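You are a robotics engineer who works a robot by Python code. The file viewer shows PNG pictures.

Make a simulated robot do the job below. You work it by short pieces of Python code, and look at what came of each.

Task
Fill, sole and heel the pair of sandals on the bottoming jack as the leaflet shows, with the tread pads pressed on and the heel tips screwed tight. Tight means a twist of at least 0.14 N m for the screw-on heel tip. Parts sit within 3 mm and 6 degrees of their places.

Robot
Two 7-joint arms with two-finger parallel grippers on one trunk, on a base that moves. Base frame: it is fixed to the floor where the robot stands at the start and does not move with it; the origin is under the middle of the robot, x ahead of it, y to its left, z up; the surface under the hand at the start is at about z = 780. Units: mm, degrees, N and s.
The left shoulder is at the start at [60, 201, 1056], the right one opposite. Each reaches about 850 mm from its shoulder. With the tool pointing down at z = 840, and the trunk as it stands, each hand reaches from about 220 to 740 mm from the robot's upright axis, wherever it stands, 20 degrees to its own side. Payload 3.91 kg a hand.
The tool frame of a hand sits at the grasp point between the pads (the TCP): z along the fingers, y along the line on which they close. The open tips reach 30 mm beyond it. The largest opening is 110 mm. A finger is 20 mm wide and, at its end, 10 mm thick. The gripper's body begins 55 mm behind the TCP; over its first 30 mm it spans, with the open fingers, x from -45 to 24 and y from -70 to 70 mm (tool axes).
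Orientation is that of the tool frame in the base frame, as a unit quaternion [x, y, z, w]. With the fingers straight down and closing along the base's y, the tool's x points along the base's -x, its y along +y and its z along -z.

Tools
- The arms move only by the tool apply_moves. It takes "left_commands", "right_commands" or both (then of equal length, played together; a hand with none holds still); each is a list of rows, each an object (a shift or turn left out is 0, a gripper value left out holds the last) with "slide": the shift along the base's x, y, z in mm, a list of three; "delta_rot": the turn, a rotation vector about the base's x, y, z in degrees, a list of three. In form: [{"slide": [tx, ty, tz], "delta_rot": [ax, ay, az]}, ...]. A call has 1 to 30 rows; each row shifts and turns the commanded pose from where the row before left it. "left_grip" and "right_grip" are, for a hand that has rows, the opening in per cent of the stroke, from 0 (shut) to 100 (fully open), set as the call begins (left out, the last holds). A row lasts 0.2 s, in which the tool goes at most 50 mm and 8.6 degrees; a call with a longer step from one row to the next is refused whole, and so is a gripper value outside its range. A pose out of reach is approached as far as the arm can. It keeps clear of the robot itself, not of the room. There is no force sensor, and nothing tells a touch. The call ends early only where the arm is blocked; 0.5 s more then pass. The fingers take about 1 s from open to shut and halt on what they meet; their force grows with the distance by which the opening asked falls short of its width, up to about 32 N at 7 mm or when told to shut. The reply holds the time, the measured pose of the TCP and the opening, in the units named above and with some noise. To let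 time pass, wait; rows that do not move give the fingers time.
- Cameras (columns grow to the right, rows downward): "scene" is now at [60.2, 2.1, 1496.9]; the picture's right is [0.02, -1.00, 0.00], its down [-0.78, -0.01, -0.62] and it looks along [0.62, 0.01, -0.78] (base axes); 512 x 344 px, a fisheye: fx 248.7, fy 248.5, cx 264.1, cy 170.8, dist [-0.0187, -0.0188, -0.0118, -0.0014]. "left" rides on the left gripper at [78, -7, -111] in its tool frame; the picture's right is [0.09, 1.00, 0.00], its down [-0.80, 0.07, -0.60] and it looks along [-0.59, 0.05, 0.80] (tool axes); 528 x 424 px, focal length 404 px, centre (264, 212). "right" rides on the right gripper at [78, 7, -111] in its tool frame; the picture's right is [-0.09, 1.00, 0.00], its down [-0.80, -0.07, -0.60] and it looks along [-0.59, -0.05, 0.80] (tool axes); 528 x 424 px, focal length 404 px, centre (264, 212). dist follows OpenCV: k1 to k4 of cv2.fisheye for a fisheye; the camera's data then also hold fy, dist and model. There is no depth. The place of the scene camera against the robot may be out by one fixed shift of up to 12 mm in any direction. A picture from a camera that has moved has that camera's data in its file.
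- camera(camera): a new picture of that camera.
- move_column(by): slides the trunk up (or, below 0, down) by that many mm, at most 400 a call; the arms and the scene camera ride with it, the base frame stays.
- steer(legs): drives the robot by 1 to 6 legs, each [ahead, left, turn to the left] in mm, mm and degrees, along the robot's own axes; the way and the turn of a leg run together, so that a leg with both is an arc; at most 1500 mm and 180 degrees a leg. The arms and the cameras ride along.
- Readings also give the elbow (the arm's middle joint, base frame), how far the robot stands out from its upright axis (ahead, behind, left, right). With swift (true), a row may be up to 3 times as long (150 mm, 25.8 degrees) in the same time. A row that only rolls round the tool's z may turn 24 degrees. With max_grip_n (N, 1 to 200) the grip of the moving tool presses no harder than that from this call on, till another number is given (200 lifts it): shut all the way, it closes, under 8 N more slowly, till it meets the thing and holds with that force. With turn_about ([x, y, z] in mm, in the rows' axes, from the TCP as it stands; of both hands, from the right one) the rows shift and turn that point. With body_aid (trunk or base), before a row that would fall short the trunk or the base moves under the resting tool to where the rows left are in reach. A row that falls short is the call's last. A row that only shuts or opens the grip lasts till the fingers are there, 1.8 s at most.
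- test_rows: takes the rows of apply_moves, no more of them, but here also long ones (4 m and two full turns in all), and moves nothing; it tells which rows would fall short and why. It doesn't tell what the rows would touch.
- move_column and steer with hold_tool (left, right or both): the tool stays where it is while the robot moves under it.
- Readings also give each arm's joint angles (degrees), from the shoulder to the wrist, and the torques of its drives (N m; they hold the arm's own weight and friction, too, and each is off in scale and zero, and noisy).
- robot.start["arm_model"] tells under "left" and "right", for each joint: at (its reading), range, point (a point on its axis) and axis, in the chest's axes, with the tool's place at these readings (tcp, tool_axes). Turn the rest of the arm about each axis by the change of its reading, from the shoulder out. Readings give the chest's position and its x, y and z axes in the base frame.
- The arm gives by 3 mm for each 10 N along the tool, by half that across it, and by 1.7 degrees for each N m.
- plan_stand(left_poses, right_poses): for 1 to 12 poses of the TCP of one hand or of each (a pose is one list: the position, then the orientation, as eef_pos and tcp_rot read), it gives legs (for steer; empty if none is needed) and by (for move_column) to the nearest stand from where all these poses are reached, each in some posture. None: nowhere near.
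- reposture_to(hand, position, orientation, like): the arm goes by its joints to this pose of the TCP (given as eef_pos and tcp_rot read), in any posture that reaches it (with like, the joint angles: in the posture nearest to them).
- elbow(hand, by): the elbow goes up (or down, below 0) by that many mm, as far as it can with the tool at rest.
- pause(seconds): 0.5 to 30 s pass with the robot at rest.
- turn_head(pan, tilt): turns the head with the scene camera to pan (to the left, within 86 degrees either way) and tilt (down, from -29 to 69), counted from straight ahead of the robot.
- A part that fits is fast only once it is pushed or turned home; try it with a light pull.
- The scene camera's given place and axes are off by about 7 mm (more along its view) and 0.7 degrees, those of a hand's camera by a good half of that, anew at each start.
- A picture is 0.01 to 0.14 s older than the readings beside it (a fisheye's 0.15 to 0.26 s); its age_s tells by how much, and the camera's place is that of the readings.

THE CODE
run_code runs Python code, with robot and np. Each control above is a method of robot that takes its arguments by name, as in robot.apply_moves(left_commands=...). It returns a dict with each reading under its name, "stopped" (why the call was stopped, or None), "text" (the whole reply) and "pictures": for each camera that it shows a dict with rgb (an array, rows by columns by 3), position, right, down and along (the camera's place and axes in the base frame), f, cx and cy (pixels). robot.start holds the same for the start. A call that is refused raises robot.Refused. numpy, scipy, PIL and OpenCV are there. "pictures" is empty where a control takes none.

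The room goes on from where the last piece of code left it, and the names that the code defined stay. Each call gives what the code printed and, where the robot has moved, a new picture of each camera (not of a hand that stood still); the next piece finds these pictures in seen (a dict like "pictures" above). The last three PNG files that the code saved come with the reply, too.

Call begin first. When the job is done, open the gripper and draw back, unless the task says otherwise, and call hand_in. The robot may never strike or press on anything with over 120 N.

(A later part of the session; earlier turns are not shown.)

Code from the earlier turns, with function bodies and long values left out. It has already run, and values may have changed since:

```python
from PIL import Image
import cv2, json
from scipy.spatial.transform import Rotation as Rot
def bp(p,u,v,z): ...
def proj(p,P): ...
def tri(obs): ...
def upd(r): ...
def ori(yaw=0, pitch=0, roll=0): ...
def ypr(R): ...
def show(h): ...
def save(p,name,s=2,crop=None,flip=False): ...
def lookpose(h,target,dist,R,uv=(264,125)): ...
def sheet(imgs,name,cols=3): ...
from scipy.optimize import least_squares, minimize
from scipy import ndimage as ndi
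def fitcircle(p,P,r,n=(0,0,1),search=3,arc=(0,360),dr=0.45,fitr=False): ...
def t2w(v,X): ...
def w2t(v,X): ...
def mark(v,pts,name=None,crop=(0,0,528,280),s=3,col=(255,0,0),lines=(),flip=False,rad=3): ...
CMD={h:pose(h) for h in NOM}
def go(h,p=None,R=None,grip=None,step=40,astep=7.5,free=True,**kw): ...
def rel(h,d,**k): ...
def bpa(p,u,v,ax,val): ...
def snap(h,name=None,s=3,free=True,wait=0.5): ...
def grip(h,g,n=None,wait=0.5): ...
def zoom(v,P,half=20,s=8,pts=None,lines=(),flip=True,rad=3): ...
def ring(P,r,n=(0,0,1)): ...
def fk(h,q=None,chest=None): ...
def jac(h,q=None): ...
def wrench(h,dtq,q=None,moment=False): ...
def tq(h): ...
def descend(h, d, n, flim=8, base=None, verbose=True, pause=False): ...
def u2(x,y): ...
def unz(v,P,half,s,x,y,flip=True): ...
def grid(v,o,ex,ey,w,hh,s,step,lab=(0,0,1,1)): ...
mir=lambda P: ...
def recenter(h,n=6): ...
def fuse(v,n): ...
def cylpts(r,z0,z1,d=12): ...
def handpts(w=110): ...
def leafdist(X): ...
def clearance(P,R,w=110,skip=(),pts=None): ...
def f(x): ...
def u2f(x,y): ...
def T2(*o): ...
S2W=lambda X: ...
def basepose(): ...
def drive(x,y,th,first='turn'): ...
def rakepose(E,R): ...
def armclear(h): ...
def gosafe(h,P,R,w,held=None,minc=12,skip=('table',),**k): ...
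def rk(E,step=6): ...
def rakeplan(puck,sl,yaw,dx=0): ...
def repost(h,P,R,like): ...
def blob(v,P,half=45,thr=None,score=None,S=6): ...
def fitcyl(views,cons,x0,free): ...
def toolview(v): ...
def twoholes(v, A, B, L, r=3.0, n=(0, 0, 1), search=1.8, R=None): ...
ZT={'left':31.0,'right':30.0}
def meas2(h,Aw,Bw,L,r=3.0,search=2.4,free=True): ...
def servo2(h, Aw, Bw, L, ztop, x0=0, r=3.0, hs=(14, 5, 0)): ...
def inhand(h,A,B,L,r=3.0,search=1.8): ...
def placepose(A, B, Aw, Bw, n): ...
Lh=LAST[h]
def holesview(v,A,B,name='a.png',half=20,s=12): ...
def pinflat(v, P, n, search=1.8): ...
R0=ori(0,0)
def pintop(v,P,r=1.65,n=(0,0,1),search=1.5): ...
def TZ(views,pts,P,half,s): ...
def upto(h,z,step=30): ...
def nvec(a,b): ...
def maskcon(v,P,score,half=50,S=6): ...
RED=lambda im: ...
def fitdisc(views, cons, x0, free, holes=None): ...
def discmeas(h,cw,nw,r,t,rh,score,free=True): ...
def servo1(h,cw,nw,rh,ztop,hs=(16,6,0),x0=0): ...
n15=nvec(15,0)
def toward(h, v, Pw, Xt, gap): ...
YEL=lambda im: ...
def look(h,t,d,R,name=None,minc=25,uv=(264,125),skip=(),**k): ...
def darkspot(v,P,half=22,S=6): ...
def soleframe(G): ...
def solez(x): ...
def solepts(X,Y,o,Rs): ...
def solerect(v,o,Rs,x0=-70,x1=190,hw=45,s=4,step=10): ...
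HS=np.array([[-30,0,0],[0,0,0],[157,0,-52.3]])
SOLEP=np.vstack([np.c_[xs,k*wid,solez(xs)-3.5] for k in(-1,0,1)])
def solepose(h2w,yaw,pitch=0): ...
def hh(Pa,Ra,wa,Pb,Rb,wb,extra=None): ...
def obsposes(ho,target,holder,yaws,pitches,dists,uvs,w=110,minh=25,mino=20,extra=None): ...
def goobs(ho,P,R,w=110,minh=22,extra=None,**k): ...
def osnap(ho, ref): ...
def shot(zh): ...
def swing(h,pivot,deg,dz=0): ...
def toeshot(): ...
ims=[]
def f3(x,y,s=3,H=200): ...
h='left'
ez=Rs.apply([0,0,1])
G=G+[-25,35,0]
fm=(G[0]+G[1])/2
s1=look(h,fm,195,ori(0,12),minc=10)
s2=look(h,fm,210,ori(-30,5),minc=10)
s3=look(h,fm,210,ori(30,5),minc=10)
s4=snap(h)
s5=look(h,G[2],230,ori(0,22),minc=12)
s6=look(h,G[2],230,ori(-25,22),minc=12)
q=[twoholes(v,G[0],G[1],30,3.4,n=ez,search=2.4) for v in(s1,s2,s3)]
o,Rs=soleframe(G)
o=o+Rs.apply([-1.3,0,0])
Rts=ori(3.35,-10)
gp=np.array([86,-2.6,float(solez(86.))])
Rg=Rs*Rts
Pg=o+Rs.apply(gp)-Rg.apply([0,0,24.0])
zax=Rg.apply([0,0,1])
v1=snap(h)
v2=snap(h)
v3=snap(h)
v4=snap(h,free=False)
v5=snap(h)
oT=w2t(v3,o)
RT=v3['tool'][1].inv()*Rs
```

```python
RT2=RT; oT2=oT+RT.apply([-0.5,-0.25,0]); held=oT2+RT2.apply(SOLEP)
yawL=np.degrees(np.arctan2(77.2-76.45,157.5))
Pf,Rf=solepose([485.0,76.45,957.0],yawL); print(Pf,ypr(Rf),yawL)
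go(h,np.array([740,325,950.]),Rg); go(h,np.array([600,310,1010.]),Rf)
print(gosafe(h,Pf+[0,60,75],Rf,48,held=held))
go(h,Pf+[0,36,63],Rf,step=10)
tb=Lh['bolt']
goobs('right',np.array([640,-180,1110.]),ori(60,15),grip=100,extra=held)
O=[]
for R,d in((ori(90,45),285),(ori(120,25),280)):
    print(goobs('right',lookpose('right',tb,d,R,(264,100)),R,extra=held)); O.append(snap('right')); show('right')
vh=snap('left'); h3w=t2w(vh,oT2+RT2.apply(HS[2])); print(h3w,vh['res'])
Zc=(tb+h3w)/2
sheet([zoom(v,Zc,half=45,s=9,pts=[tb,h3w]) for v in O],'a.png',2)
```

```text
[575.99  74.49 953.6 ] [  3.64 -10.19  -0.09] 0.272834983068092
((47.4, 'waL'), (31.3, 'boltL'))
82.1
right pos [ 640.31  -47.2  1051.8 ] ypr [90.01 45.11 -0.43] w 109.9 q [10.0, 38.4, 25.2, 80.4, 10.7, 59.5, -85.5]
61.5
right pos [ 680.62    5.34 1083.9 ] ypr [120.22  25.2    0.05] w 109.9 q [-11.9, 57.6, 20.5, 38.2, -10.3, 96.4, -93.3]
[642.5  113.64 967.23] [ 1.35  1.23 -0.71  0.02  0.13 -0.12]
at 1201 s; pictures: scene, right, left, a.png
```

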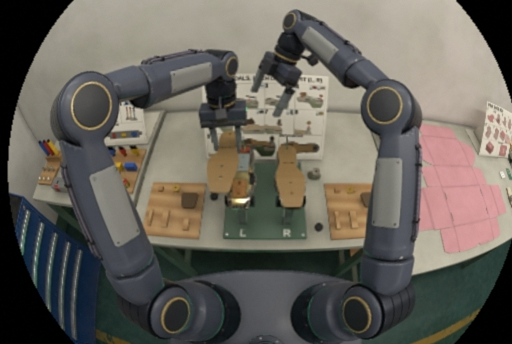

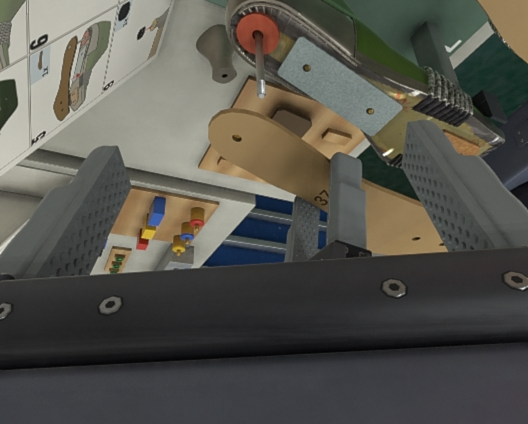

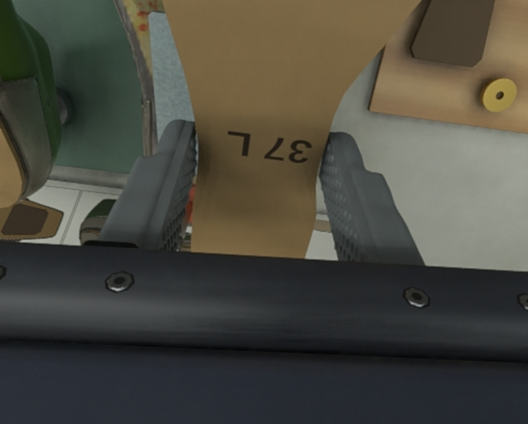

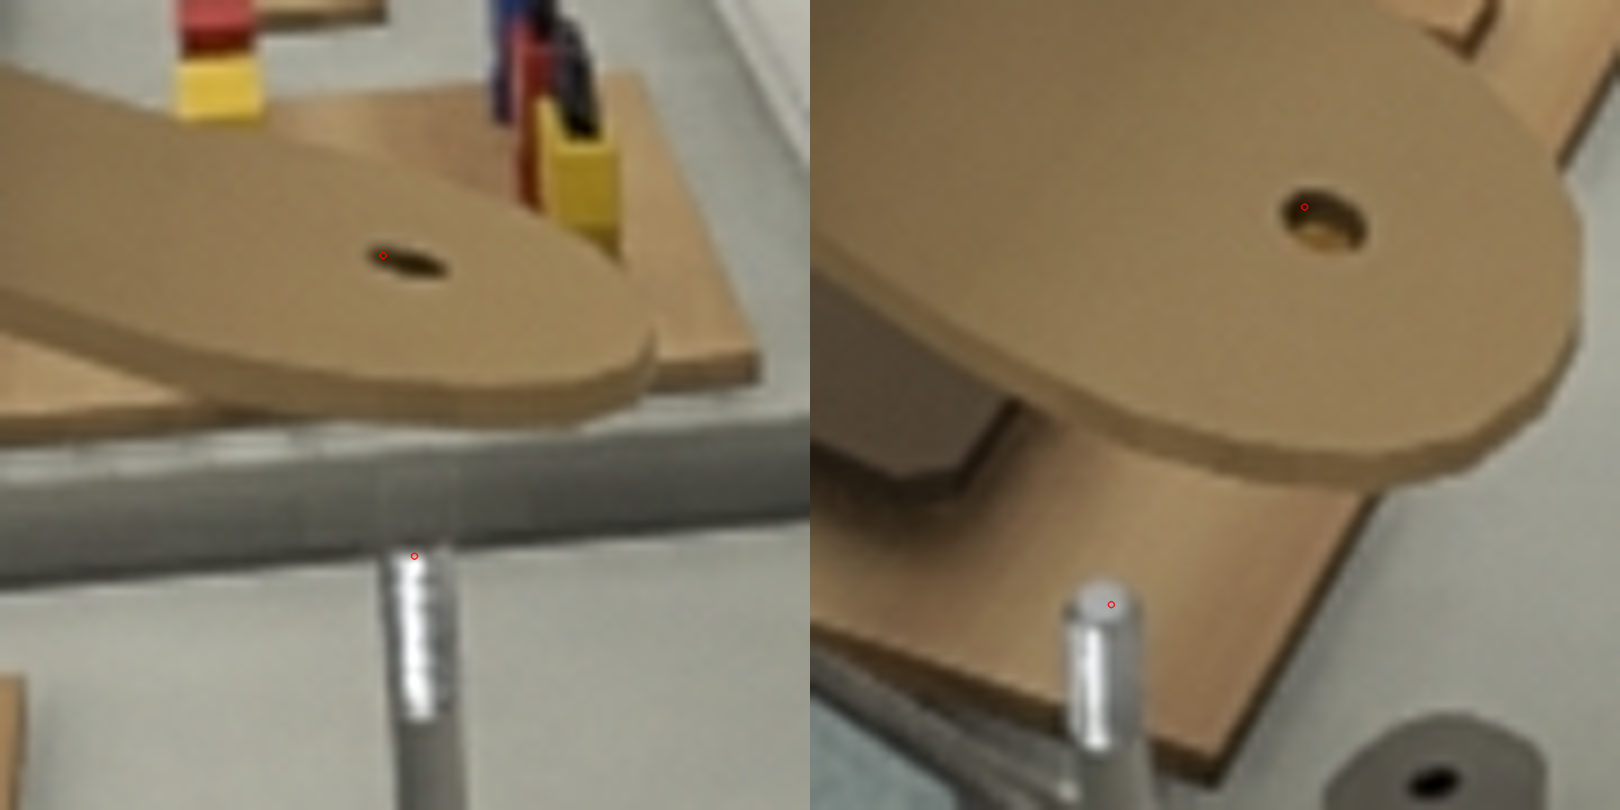

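```python
hw=TZ(O,[(407,262),(1324,221)],Zc,45,9)
bw=TZ(O,[(416,548),(1102,601)],Zc,45,9)
vo=O[1]; bw2=fitcircle(vo,bw,2.05,search=.6,dr=.5)[0]; hw2=fitcircle(vo,hw,3.45,n15,search=1.2,dr=.6)[0]; print(bw2,hw2,hw2-bw2)
d=(bw2-hw2)*[1,1,0]; assert hw2[2]-bw2[2]>6.5
rel('left',d,step=8)
upd(robot.pause(seconds=.5)); q=osnap('right',vo)
c=fitcircle(q,[bw2[0],bw2[1],hw2[2]],3.45,n15,search=1.8,dr=.6); print(c, c[0]-bw2)
Image.fromarray(zoom(q,bw2,half=45,s=9,pts=[bw2,c[0],bw2-[0,0,30]],lines=[ring([bw2[0],bw2[1],hw2[2]],3.45,n15)])).save('a.png')
```

```text
[644.46 113.14 966.68] [0.1, 0.1]
[642.22  75.92 958.19] [0.2, 0.2]
[642.04  76.17 958.19] [644.44 113.16 966.68] [ 2.4  36.99  8.49]
(array([642.96,  76.58, 966.44]), 3.45, np.float64(8.864356790518787)) [0.92 0.4  8.25]
at 1203 s; pictures: scene, left, a.png
```

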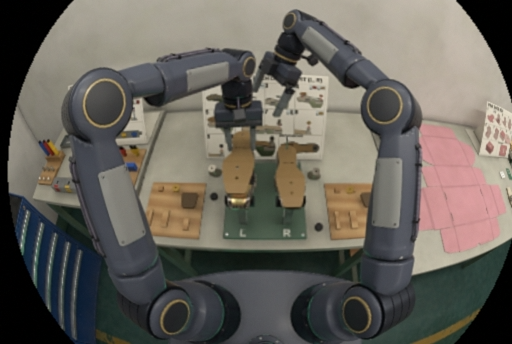

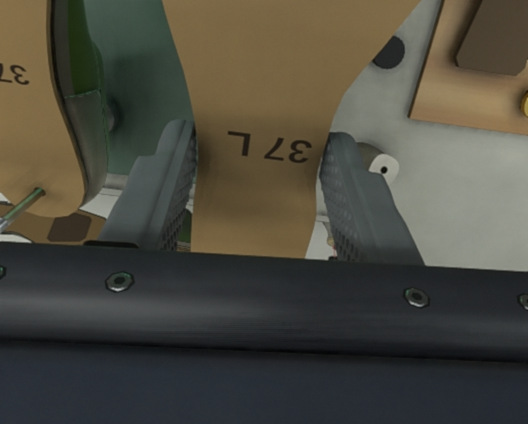

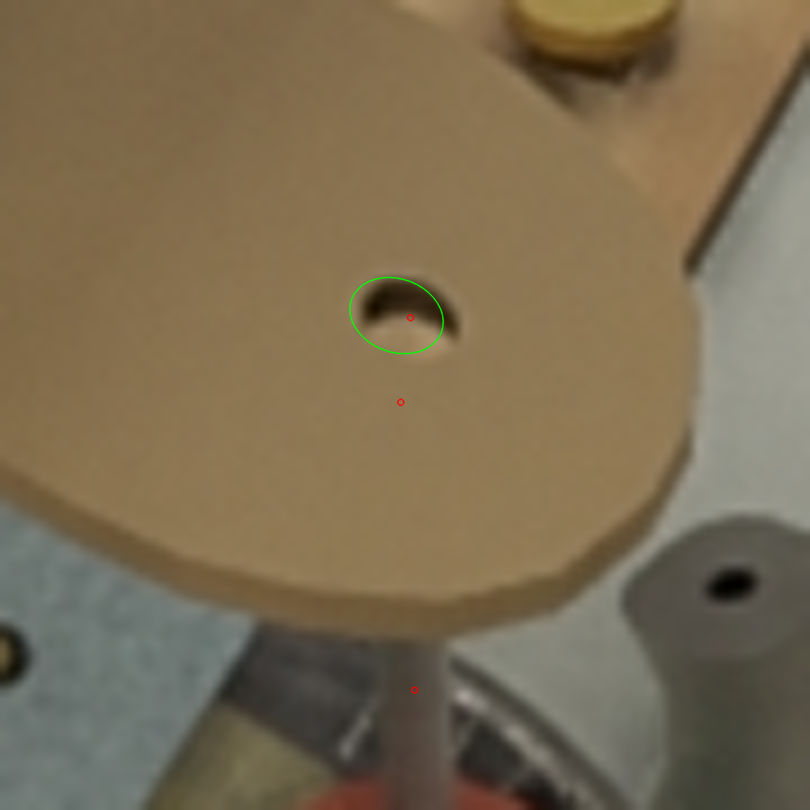

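```python
ho='right'
def shot(zh):
    upd(robot.pause(seconds=.5)); q=osnap(ho,vo); C=np.array([bw2[0],bw2[1],zh]); ims.append(zoom(q,C,half=20,s=12,pts=[bw2],lines=[ring(C,3.45,n15)])); return q
rel(h,[-0.8,-0.45,-2],step=2); t0=tq(h); ims=[]
q=shot(hw2[2]-2); c=fitcircle(q,[bw2[0],bw2[1],hw2[2]-2],3.45,n15,search=1.2,dr=.6); print(c[0]-bw2)
assert np.linalg.norm((c[0]-bw2)[:2])<0.9
ok=descend(h,[0,0,-1],4,flim=2.5,base=t0); shot(hw2[2]-6)
if ok: ok=descend(h,[0,0,-1],4,flim=2.5,base=t0); shot(hw2[2]-10)
print(ok); sheet(ims,'a.png',3)
```

```text
[-0.13 -0.5   6.53]
[ 572.79   73.06 1013.6 ] res [ 2.57 -0.1  -0.7 ] F [-0.   0.1  1.5]
[ 572.79   73.06 1012.6 ] res [ 2.95 -0.24  0.5 ] F [0.1 0.1 1.3]
[ 572.79   73.06 1011.6 ] res [1.34 0.59 0.4 ] F [ 0.3 -0.1 -0.1]
[ 572.79   73.06 1010.6 ] res [ 1.05  1.23 -1.3 ] F [-0.   0.3  1.5]
[ 572.79   73.06 1009.6 ] res [ 1.59  1.24 -0.1 ] F [0.1 0.1 1.4]
[ 572.79   73.06 1008.6 ] res [ 1.92  1.54 -0.9 ] F [0.  0.2 1.4]
[ 572.79   73.06 1007.6 ] res [ 2.13  1.25 -0.  ] F [ 1.4 -0.2 -0. ]
[ 572.79   73.06 1006.6 ] res [0.94 0.95 0.7 ] F [0.1 0.1 0.7]
True
at 1209 s; pictures: scene, left, a.png
```

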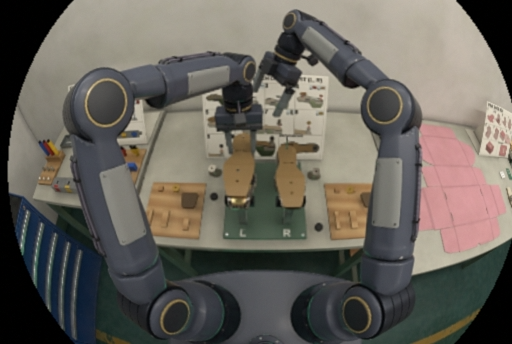

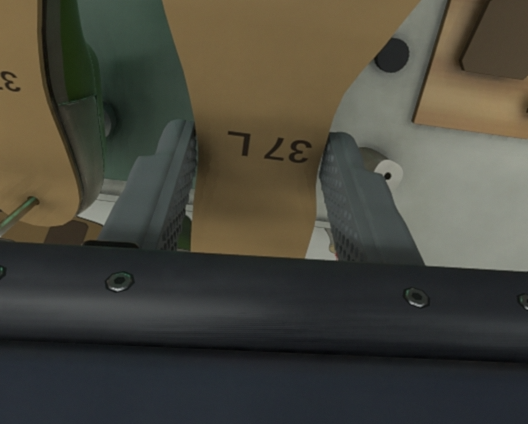

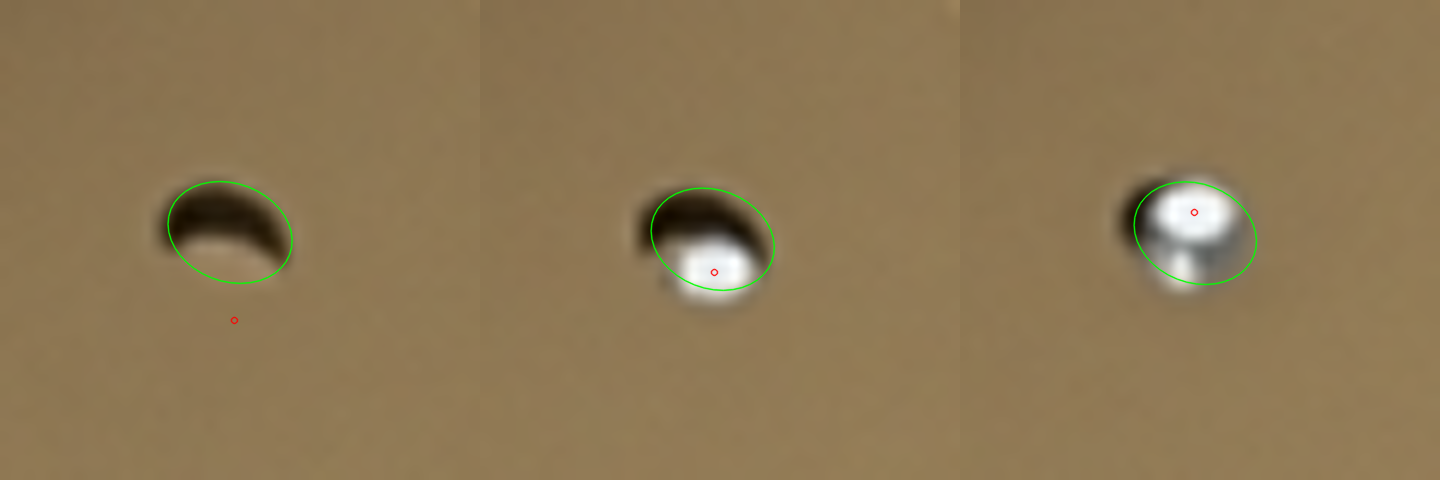

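```python
ims=[]; rel(h,[0.35,0.25,0],free=False)
ok=descend(h,[-0.02,0,-2.5],6,flim=3,base=t0); shot(hw2[2]-10-15)
if ok: ok=descend(h,[-0.02,0,-2.5],6,flim=3,base=t0); shot(hw2[2]-10-30)
print(ok); sheet(ims,'b.png',3); assert ok
tf=np.array([470,76.4,968.])
goobs('right',np.array([640,-110,1100.]),ori(90,35),extra=held)
goobs('right',np.array([490,-110,1080.]),ori(90,50),extra=held)
O=[]
for y,p,dz in((90,53,0),(30,51,-14)):
    R=ori(y,p); print(goobs('right',lookpose('right',tf,228,R,(264,100))+[0,0,dz],R,extra=held)); O.append(snap('right')); show('right')
hp=[CMD[h][0]+Rf.apply(oT2+RT2.apply(x)) for x in HS[:2]]; print(hp)
gam=lambda im:(255*(im/255.)**.6).astype(np.uint8)
sheet([gam(zoom(v,tf,half=45,s=9,pts=hp+[Lh['f1'],Lh['f2']])) for v in O],'a.png',2)
```

```text
[ 573.12   73.31 1004.1 ] res [ 1.85  2.26 -1.1 ] F [ 0.1 -0.2  1.2]
[ 573.1    73.31 1001.6 ] res [ 1.31  1.08 -1.3 ] F [ 0.  -0.   0.6]
[573.08  73.31 999.1 ] res [2.48 1.29 0.2 ] F [0.1 0.1 1. ]
[573.06  73.31 996.6 ] res [ 2.32  1.36 -0.4 ] F [ 0.7 -0.  -0.5]
[573.04  73.31 994.1 ] res [ 2.15  2.82 -0.5 ] F [0.1 0.2 1. ]
[573.02  73.31 991.6 ] res [ 2.67  1.34 -1.2 ] F [0.2 0.2 1. ]
[573.    73.31 989.1 ] res [ 1.05  2.08 -1.3 ] F [0.3 0.1 0.8]
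[572.98  73.31 986.6 ] res [ 1.75  1.07 -0.9 ] F [0.2 0.2 0.9]
[572.96  73.31 984.1 ] res [ 2.63  1.92 -0.4 ] F [0.2 0.1 1.1]
[572.94  73.31 981.6 ] res [ 1.83  1.16 -0.8 ] F [0.3 0.3 1.5]
[572.92  73.31 979.1 ] res [1.27 1.06 0.1 ] F [0.2 0.  1.5]
[572.9   73.31 976.6 ] res [ 2.04  2.17 -0.4 ] F [0.3 0.1 1.3]
True
26.4
right pos [ 468.56   -4.63 1027.5 ] ypr [90.15 53.43  0.03] w 109.9 q [17.9, 22.3, 33.2, 120.6, 34.6, 37.8, -104.8]
26.4
right pos [ 401.44   39.56 1017.6 ] ypr [30.   50.98 -0.18] w 109.9 q [-2.0, 34.2, 67.6, 143.4, 72.9, -62.7, -67.1]
[array([451.91,  75.12, 980.  ]), array([481.91,  75.26, 980.  ])]
at 1224 s; pictures: scene, right, left, b.png, a.png
```

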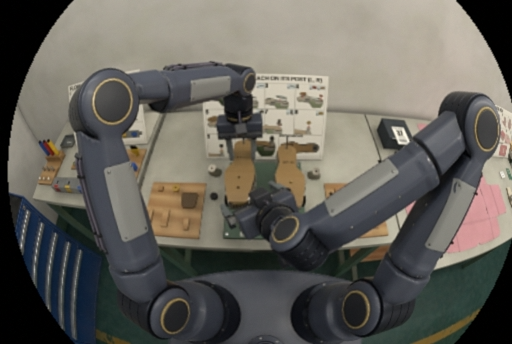

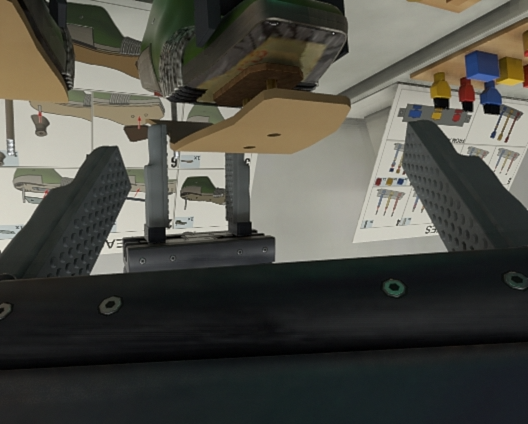

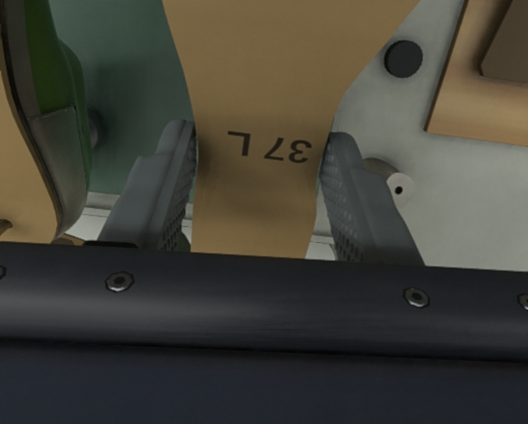

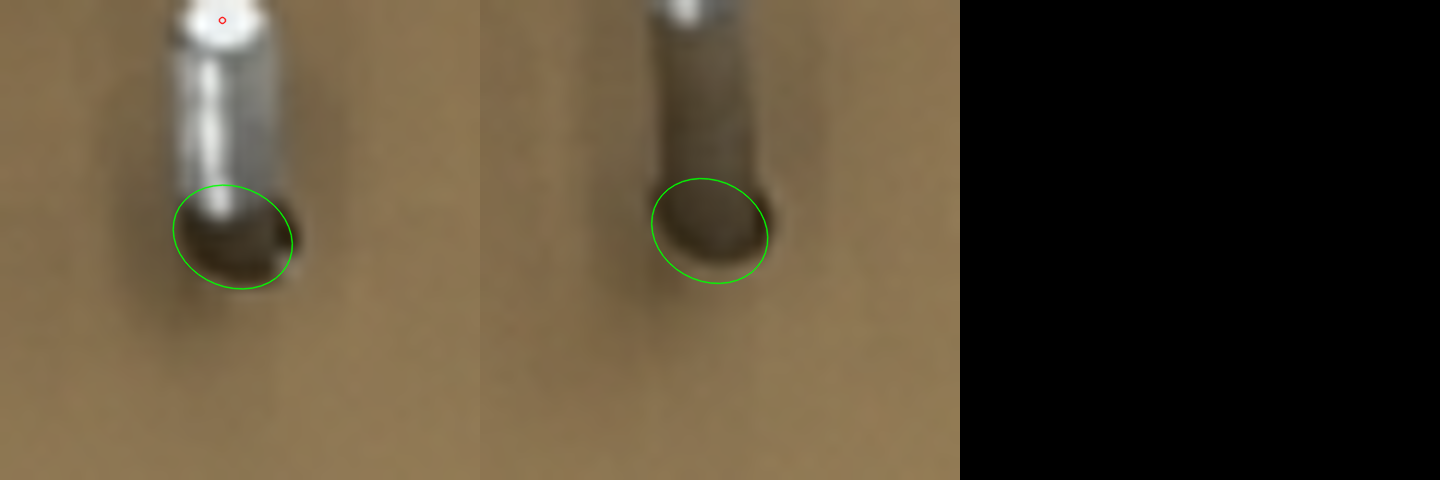

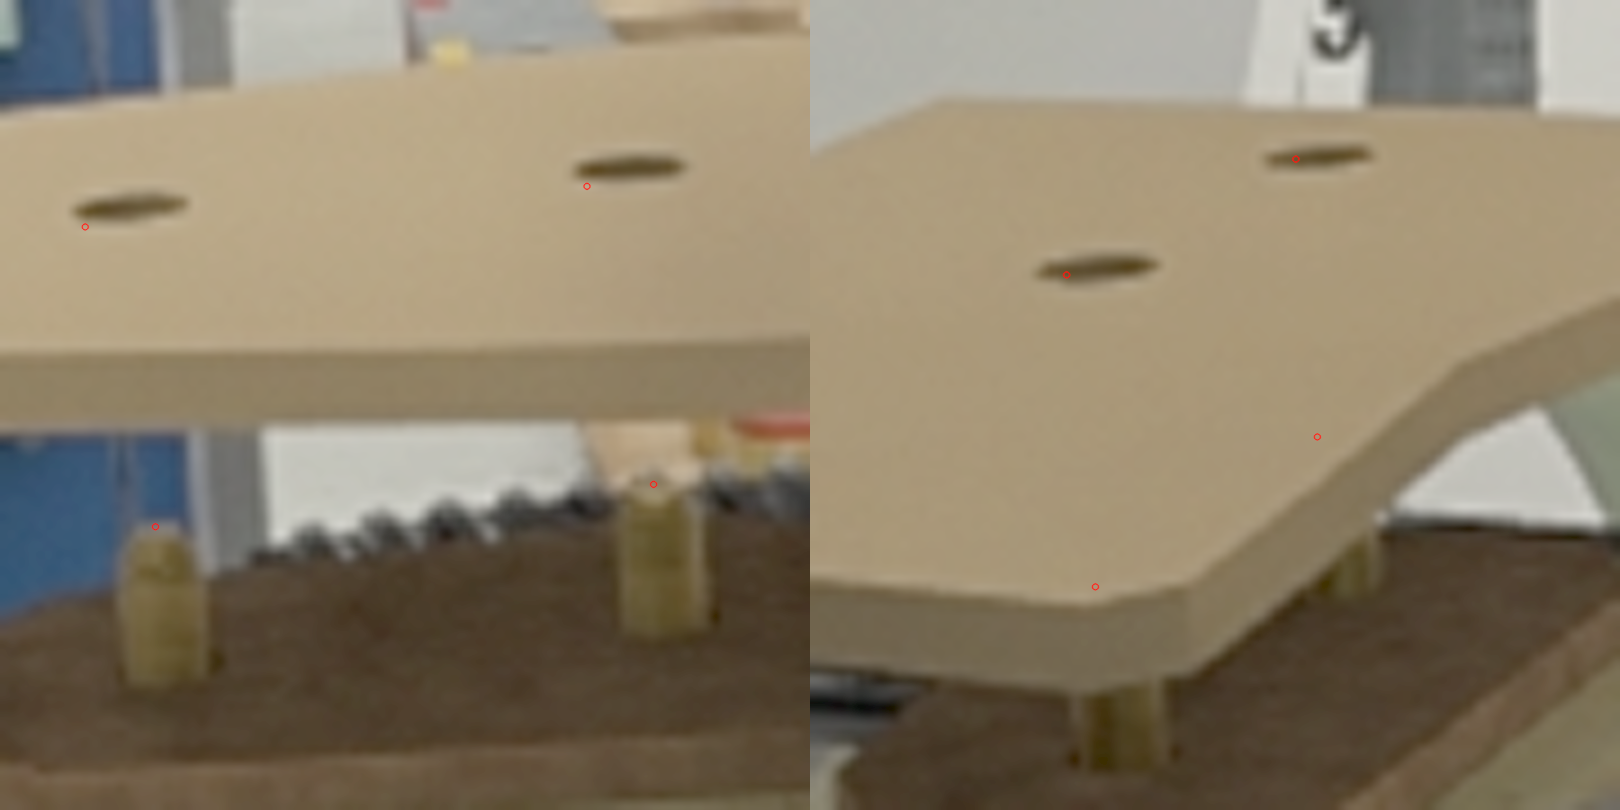

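```python
pb=TZ(O,[(165,668),(1122,752)],tf,45,9); h1=TZ(O,[(130,206),(1097,268)],tf,45,9); h2=TZ(O,[(630,167),(1319,156)],tf,45,9)
print(h1-pb)
```

```text
[454.72  75.38 952.74] [0.6, 0.6]
[454.59  74.76 980.4 ] [0.7, 0.7]
[484.5   74.97 980.3 ] [0.7, 0.7]
[-0.14 -0.62 27.66]
at 1224 s; pictures: none, as the robot has not moved
```

```python
vo=O[1]
pb=bpa(vo,*unz(vo,tf,45,9,1122,752),0,454.72)
piv=CMD[h][0]+Rf.apply(oT2+RT2.apply(HS[2]))
dh=bpa(vo,*unz(vo,tf,45,9,1097,268),0,454.6)-hp[0]
def toeshot():
    upd(robot.pause(seconds=.5)); q=osnap(ho,vo); P,R=CMD[h]; p=P+R.apply(oT2+RT2.apply(HS[0]))
    u=darkspot(q,p+dh,half=12); x=bpa(q,*u,0,454.6); print('hole',x,'pin',pb); return q,x
swing(h,piv,-0.17,-2); t0=tq(h)
ok=descend(h,[0,0,-2.3],4,flim=2.5,base=t0); q,x=toeshot(); assert ok
if abs(x[1]-pb[1])>0.45: swing(h,piv,np.degrees((x[1]-pb[1])/188)*.8,-1); q,x=toeshot()
assert abs(x[1]-pb[1])<0.8
ims=[]
for k in range(3):
    ok=descend(h,[0,0,-1.],3,flim=3.5,base=t0); upd(robot.pause(seconds=.5)); q=osnap(ho,vo); ims.append(zoom(q,tf-[0,0,8],half=32,s=8,pts=[pb+[0,0,7.8]]))
    if not ok: break
sheet(ims,'a.png',3)
```

```text
[572.89  73.5  972.3 ] res [ 2.06  0.9  -1.  ] F [ 0.   0.2 -0.1]
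[572.89  73.5  970.  ] res [ 1.37 -0.34  0.6 ] F [-0.   0.  -0.2]
[572.89  73.5  967.7 ] res [ 0.57  1.47 -0.3 ] F [0.  0.1 0.3]
[572.89  73.5  965.4 ] res [ 1.18  1.66 -1.1 ] F [0.1 0.2 0.2]
hole [454.6   75.05 968.33] pin [454.72  75.25 952.17]
[572.89  73.5  964.4 ] res [1.14 1.57 0.6 ] F [-0.1  0.2 -0.3]
[572.89  73.5  963.4 ] res [-0.12  1.63 -0.7 ] F [0.1 0.1 0.1]
[572.89  73.5  962.4 ] res [-0.22  1.66  0.5 ] F [ 0.   0.1 -0.2]
[572.89  73.5  961.4 ] res [ 1.16 -0.04  1.3 ] F [0.  0.2 0.3]
[572.89  73.5  960.4 ] res [ 1.   1.2 -1. ] F [0.1 0.2 0.1]
[572.89  73.5  959.4 ] res [ 1.64  0.63 -0.4 ] F [0.1 0.  0.3]
[572.89  73.5  958.4 ] res [ 2.58  0.59 -0.8 ] F [0.1 0.2 0.3]
[572.89  73.5  957.4 ] res [ 0.14  0.35 -0.2 ] F [ 0.4 -0.3 -1.4]
[572.89  73.5  956.4 ] res [ 1.56  0.98 -0.6 ] F [0.  0.1 0.1]
at 1233 s; pictures: scene, left, a.png
```

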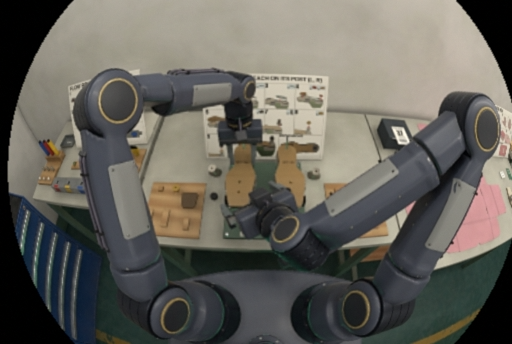

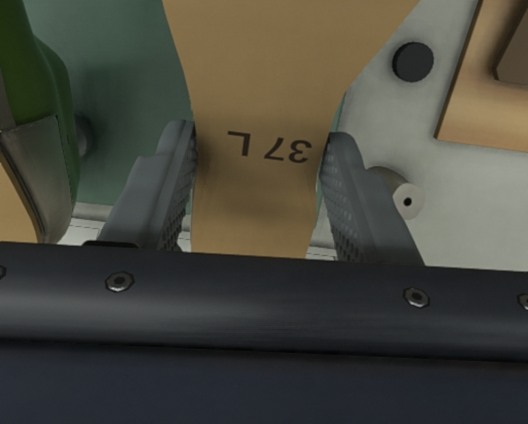

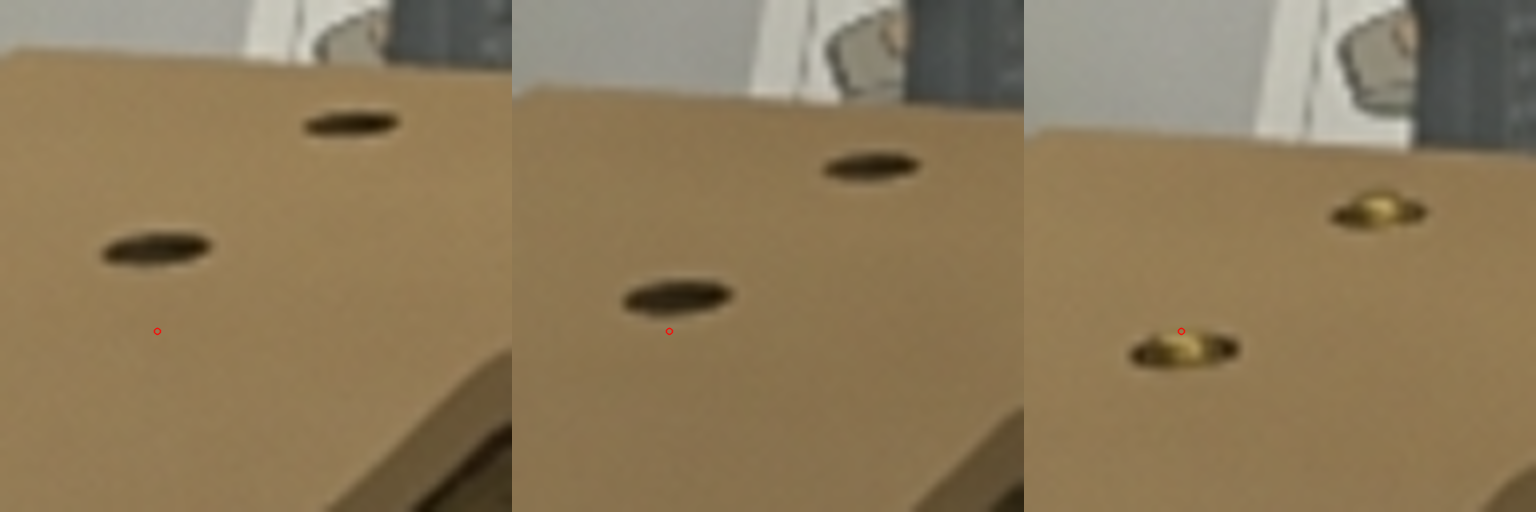

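```python
t0=tq(h); ok=descend(h,[0,0,-.7],9,flim=3,base=t0); print(ok)
rel(h,[0,0,0.6],free=False)
print(grip(h,52,n=200))
rel(h,Rf.apply([0,0,-25]),step=6)
q=osnap(ho,vo); im1=zoom(q,tf-[0,0,8],half=32,s=8,pts=[pb+[0,0,7.8]])
go(h,np.array([590,76,1040.]),Rf); go(h,np.array([560,255,1060.]),R0)
R=ori(90,53); goobs(ho,lookpose(ho,tf,228,R,(264,100)),R,extra=None)
R=ori(90,50); goobs(ho,lookpose(ho,np.array([545,76,935.]),300,R,(264,80)),R,extra=None); v=snap(ho)
save(v,'a.png',3,(0,0,528,200),flip=True); Image.fromarray(im1).save('b.png')
```

```text
[572.89  73.5  955.7 ] res [ 1.93  2.23 -1.9 ] F [-0.2  0.1  1.1]
[572.89  73.5  955.  ] res [ 1.84  2.27 -1.3 ] F [-0.1  0.1 -0. ]
[572.89  73.5  954.3 ] res [ 0.82  2.12 -0.1 ] F [0.1 0.3 0.9]
[572.89  73.5  953.6 ] res [0.95 2.18 0.2 ] F [-0.1  0.4  2.8]
[572.89  73.5  952.9 ] res [0.95 2.18 0.9 ] F [-0.3  0.7  3.4]
False
57.2
at 1244 s; pictures: scene, right, left, a.png, b.png
```

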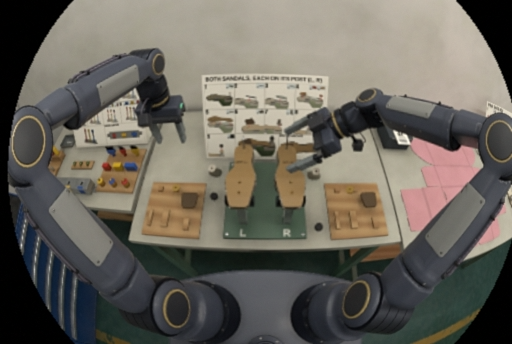

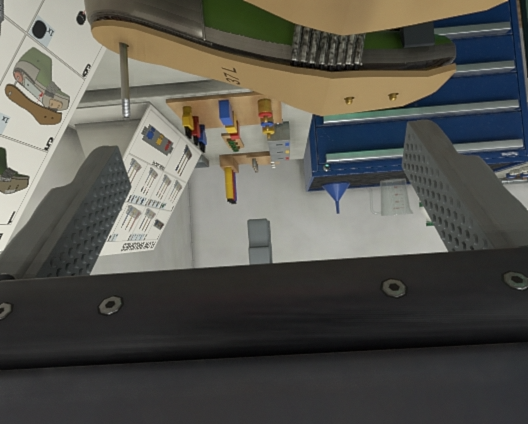

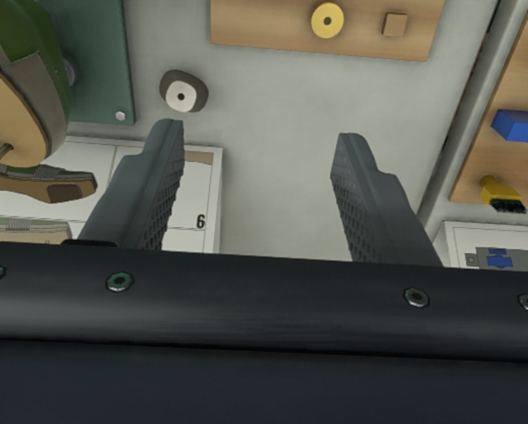

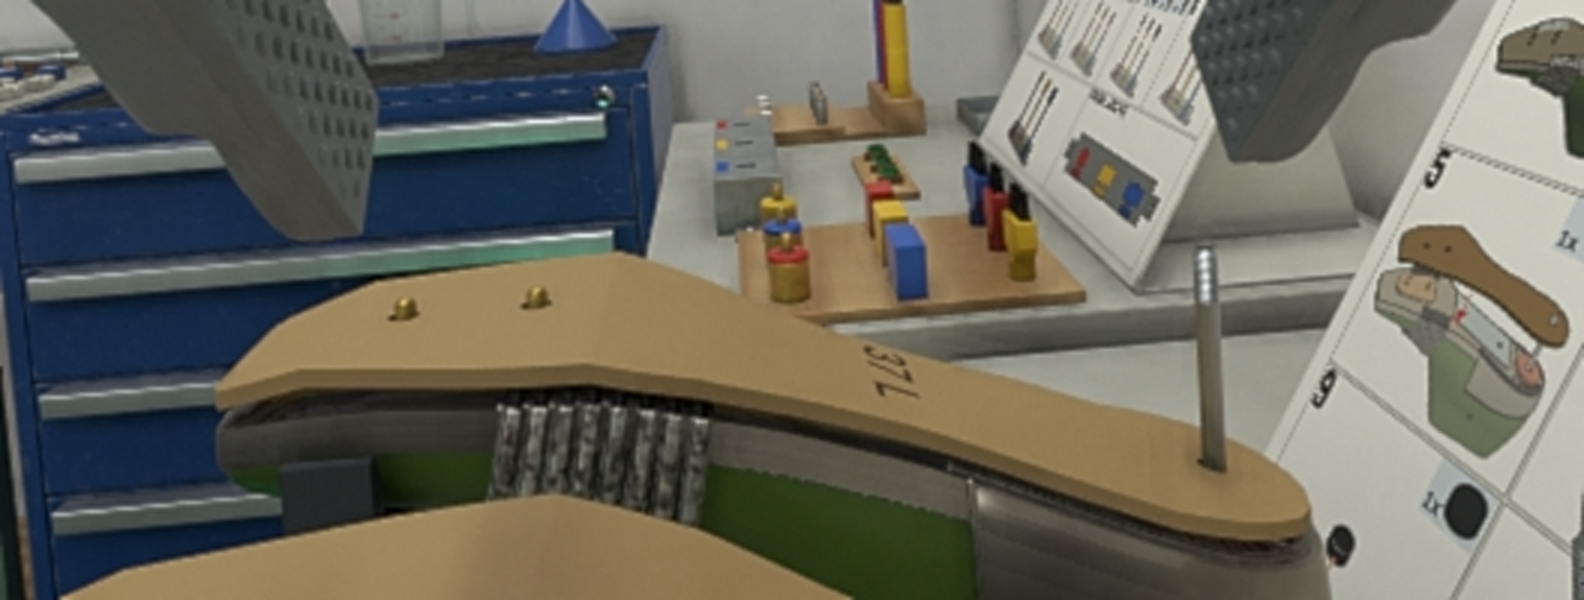

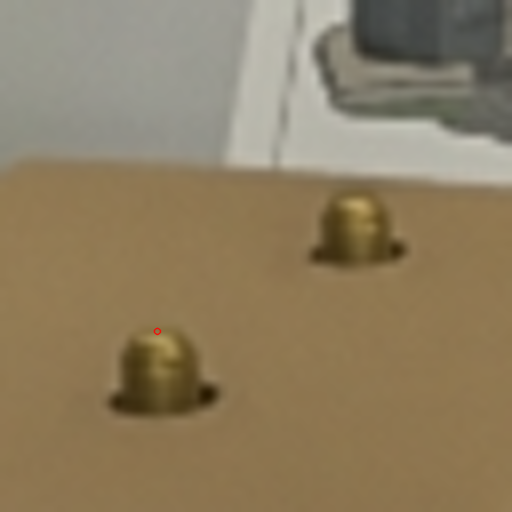

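```python
for nm,(x,y) in dict(bolttop=(1206,248),hole=(1212,464),p2=(537,288),h2=(536,304),p1=(404,299),h1=(402,316)).items(): print(nm,bpa(v,*f3(x,y),1,76.3))
go('right',np.array([540,-150,1080.]),ori(60,30))
h='left'; print(recenter(h,8))
pc=np.array([508,255,805.])
gosafe(h,np.array([505,256,950.]),R0,58,grip=80)
w1=look(h,pc,195,R0,minc=10)
w2=look(h,pc,205,ori(-40,0),minc=10)
w3=look(h,pc,205,ori(40,0),minc=10)
sheet([zoom(v,pc,half=85,s=3,pts=[pc]) for v in(w1,w2,w3)],'a.png',3)
sheet([grid(v,(550,295,805),(0,-1,0),(-1,0,0),80,90,6,10,lab=(295,550,-1,-1)) for v in(w1,w2,w3)],'b.png',3)
```

```text
bolttop [641.94  76.3  956.66]
hole [640.99  76.3  904.08]
p2 [484.68  76.3  959.89]
h2 [484.16  76.3  956.17]
p1 [454.31  76.3  959.81]
h1 [453.52  76.3  955.88]
[ 0.74  1.09 -0.6  -0.11  0.04  0.03]
at 1254 s; pictures: scene, right, left, a.png, b.png
```

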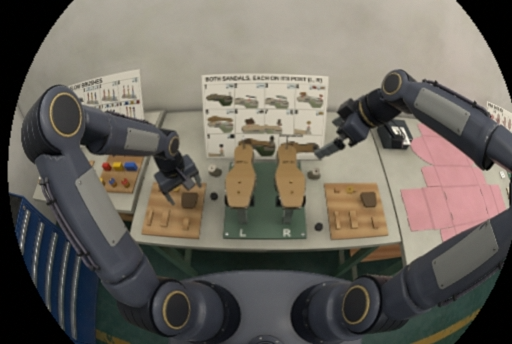

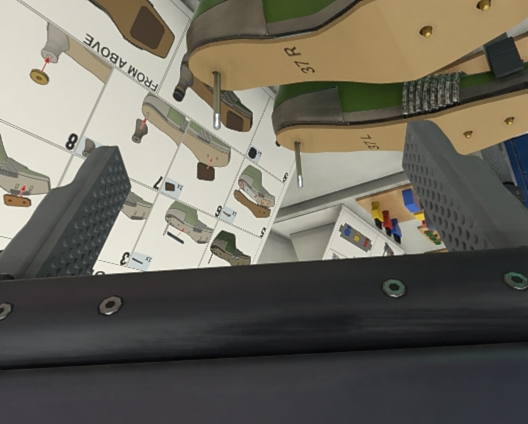

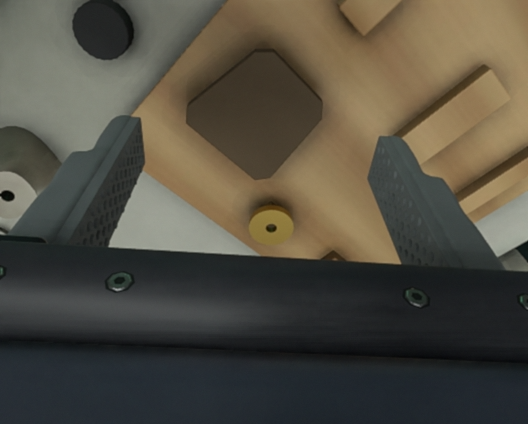

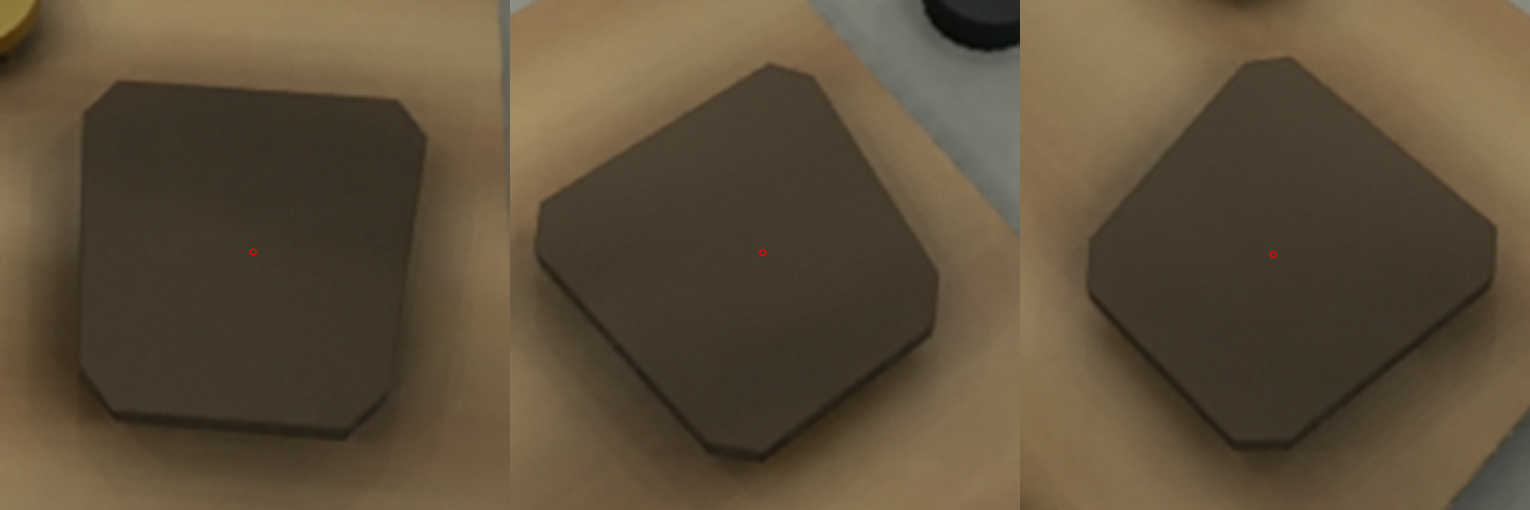

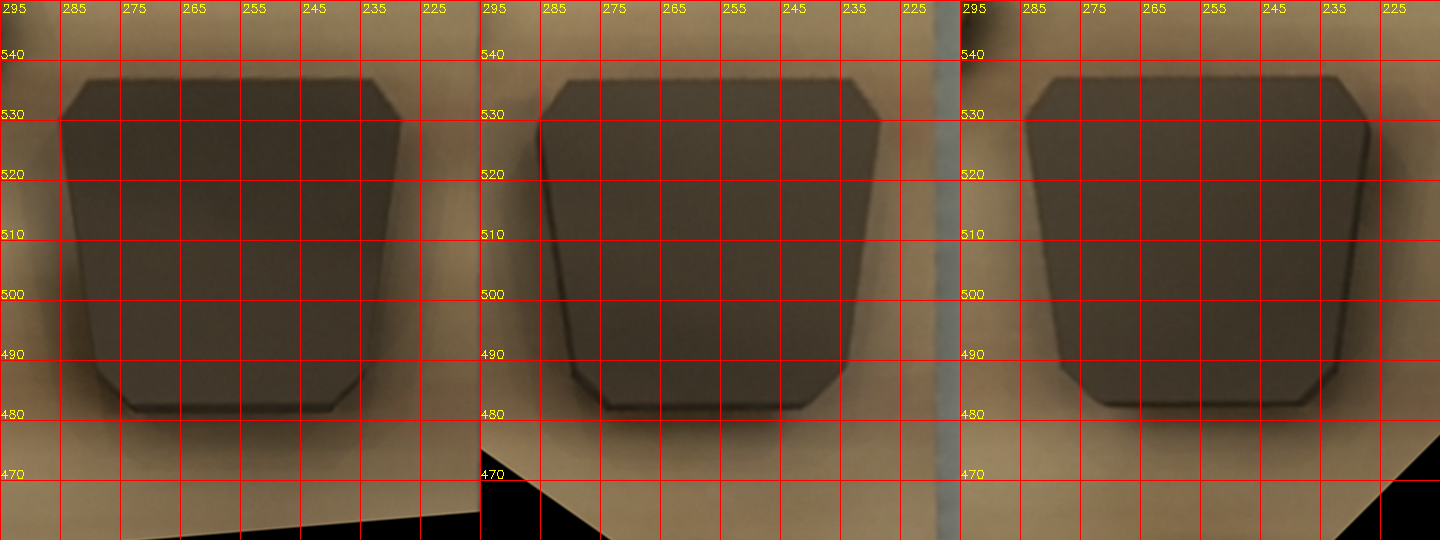

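```python
def padpoly(s):
    L,wb,xb,we,wf,xf,wt=s   # length; half width and x (from centre) of the wide corner; half width of the wide end; same for the narrow side
    return np.array([[L/2,we],[xb,wb],[xf,wf],[-L/2,wt],[-L/2,-wt],[xf,-wf],[xb,-wb],[L/2,-we]])
def padpts(x,R0_=None):
    p=padpoly(x[7:14]); R=Rot.from_euler('ZYX',[x[3],x[4],x[5]],degrees=True)
    if R0_ is not None: R=R0_*R
    top=np.c_[p,np.zeros(8)]; return x[:3]+R.apply(np.vstack([top,top-[0,0,x[6]]]))
from scipy.spatial import ConvexHull
def fitsil(views,ptsf,x0,free,it=4,rng=3.5,sign=1,keep=None,gmin=3):
    x=np.array(x0,float)
    for k in range(it):
        obs=[]
        for iv,v in enumerate(views):
            X=ptsf(x); U=proj(v,X); hv=ConvexHull(U).vertices; c=U[hv].mean(0); g=cv2.GaussianBlur(v['rgb'].astype(np.float32).mean(-1),(0,0),0.6)
            for a,b in zip(hv,np.roll(hv,-1)):
                d=U[b]-U[a]; Ln=np.linalg.norm(d)
                if Ln<1.0: continue
                n=np.array([d[1],-d[0]])/Ln; n*=np.sign(n@(U[a]-c))
                for t in ((np.arange(int(Ln/3))+.5)/int(Ln/3)*0.8+0.1 if Ln>=6 else [.5]):
                    if keep is not None and not keep(iv,X[a]+(X[b]-X[a])*t): continue
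                    p=U[a]+d*t; s=np.arange(-rng,rng+.01,.25); Q=p+s[:,None]*n
                    if Q.min()<1 or Q[:,0].max()>526: continue
                    val=ndi.map_coordinates(g,[Q[:,1],Q[:,0]],order=3,prefilter=False); gr=np.gradient(val)*4; gr=gr*sign if sign else abs(gr); j=gr.argmax()
                    if 0<j<len(s)-1 and gr[j]>gmin:
                        o_=s[j]+.25*(gr[j-1]-gr[j+1])/(2*(gr[j-1]-2*gr[j]+gr[j+1])-1e-9); obs.append((iv,a,b,*(p+o_*n),*n))
        obs=np.array(obs); I=obs[:,:3].astype(int)
        def f(p):
            y=x.copy(); y[free]=p; X=ptsf(y); U=np.array([proj(v,X) for v in views]); A=U[I[:,0],I[:,1]]; B=U[I[:,0],I[:,2]]; d=B-A; n=np.c_[d[:,1],-d[:,0]]; n/=np.linalg.norm(n,axis=1)[:,None]; n*=np.sign((n*obs[:,5:]).sum(1))[:,None]
            return ((obs[:,3:5]-A)*n).sum(1)
        s=least_squares(f,x[free],loss='soft_l1',f_scale=.3); x[free]=s.x; rng=max(1.75,rng*.7)
    return x,round(float(np.median(abs(s.fun))),2),len(obs)
Ws=[w1,w2,w3]
x0=[509.8,256.5,804,0,0,0,7,54,28.3,20.3,23.7,22.8,-20.7,16.5]
xp,e,n=fitsil(Ws,padpts,x0,[0,1,2,3,6,7,8,9,10,11,12,13]); print(xp,e,n)
def padlines(x,R0_=None): X=padpts(x,R0_); return [X[list(range(8))+[0]],X[list(range(8,16))+[8]]]
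sheet([zoom(v,pc,half=85,s=3,pts=[xp[:3]],lines=padlines(xp)) for v in Ws],'a.png',3)
```

```text
[510.49 256.26 803.46   0.36   0.     0.     6.26  54.7   28.87  20.44  23.77  22.86 -21.21  16.9 ] 0.19 371
at 1254 s; pictures: a.png
```

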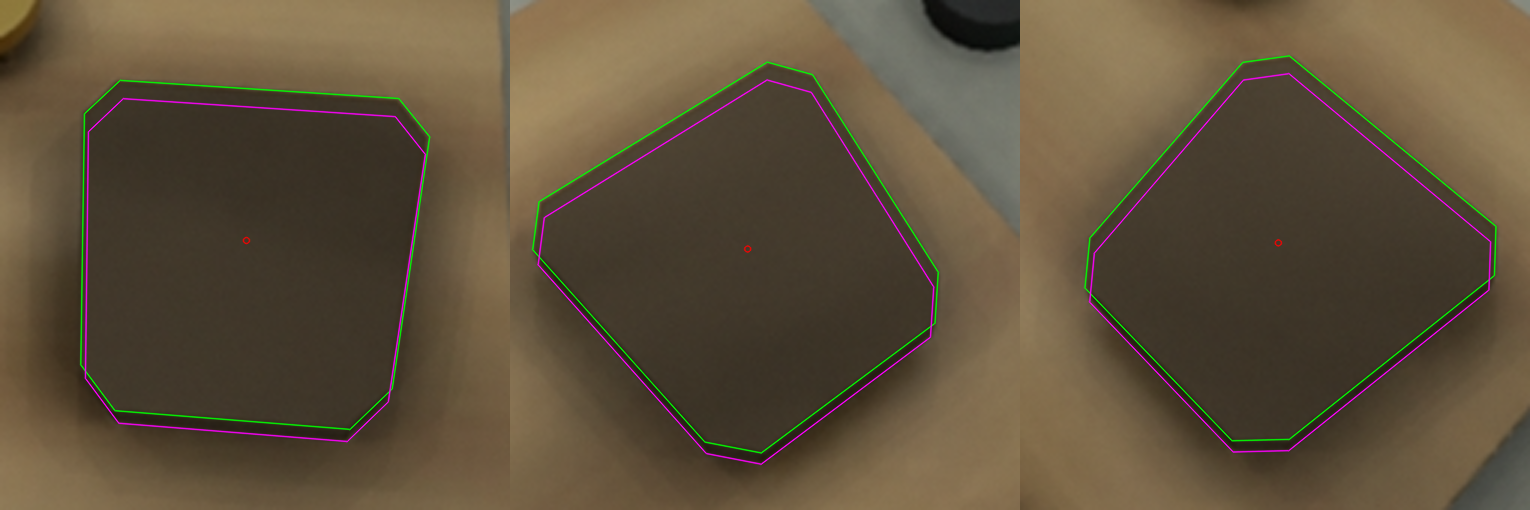

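```python
PADS=xp[6:].copy()
def padmeas(h,cT,RT_,free=True,keep=None,full=False):
    # pad pose in the tool frame from the silhouette; cT centre of top, RT_ orientation in tool frame
    v=snap(h,free=free); tv=toolview(v)
    x,e,n=fitsil([tv],lambda y:padpts(y,RT_),[*cT,0,0,0,*PADS],[0,1,2,3]+([4,5] if full else []),keep=keep,sign=1)
    print('pad',x[:6],e,n); return v,x
Rg=ori(-90+xp[3],0); RTp=Rg.inv()*Rot.from_euler('z',xp[3],degrees=True)
gosafe(h,xp[:3]+[0,0,65],Rg,70,grip=61,minc=10); show(h)
cw=xp[:3].copy()
for dz in(18,6):
    P,R=CMD[h]; v,x=padmeas(h,R.inv().apply(cw-P),RTp); cw=P+R.apply(x[:3])
    Rn=Rot.from_euler('z',x[3],degrees=True)*R if abs(x[3])>.3 else R
    go(h,cw-Rn.apply([0,0,ZT[h]-4.0+dz]),Rn,step=8)
P,R=CMD[h]; v,x=padmeas(h,R.inv().apply(cw-P),RTp)
mark(toolview(v),[x[:3]],'a.png',flip=True,s=3,crop=(110,20,420,260),lines=padlines(x,RTp))
```

```text
left pos [512.91 256.85 868.6 ] ypr [-89.56   0.22  -0.12] w 67.2 q [20.7, 32.5, 18.1, 113.7, -45.9, 43.1, -58.7]
pad [-0.34  0.59 65.19 -0.36  0.    0.  ] 0.17 133
pad [-0.04 -0.04 45.03 -0.18  0.    0.  ] 0.16 147
pad [-0.31  0.35 33.33 -0.07  0.    0.  ] 0.18 151
at 1262 s; pictures: scene, left, a.png
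```

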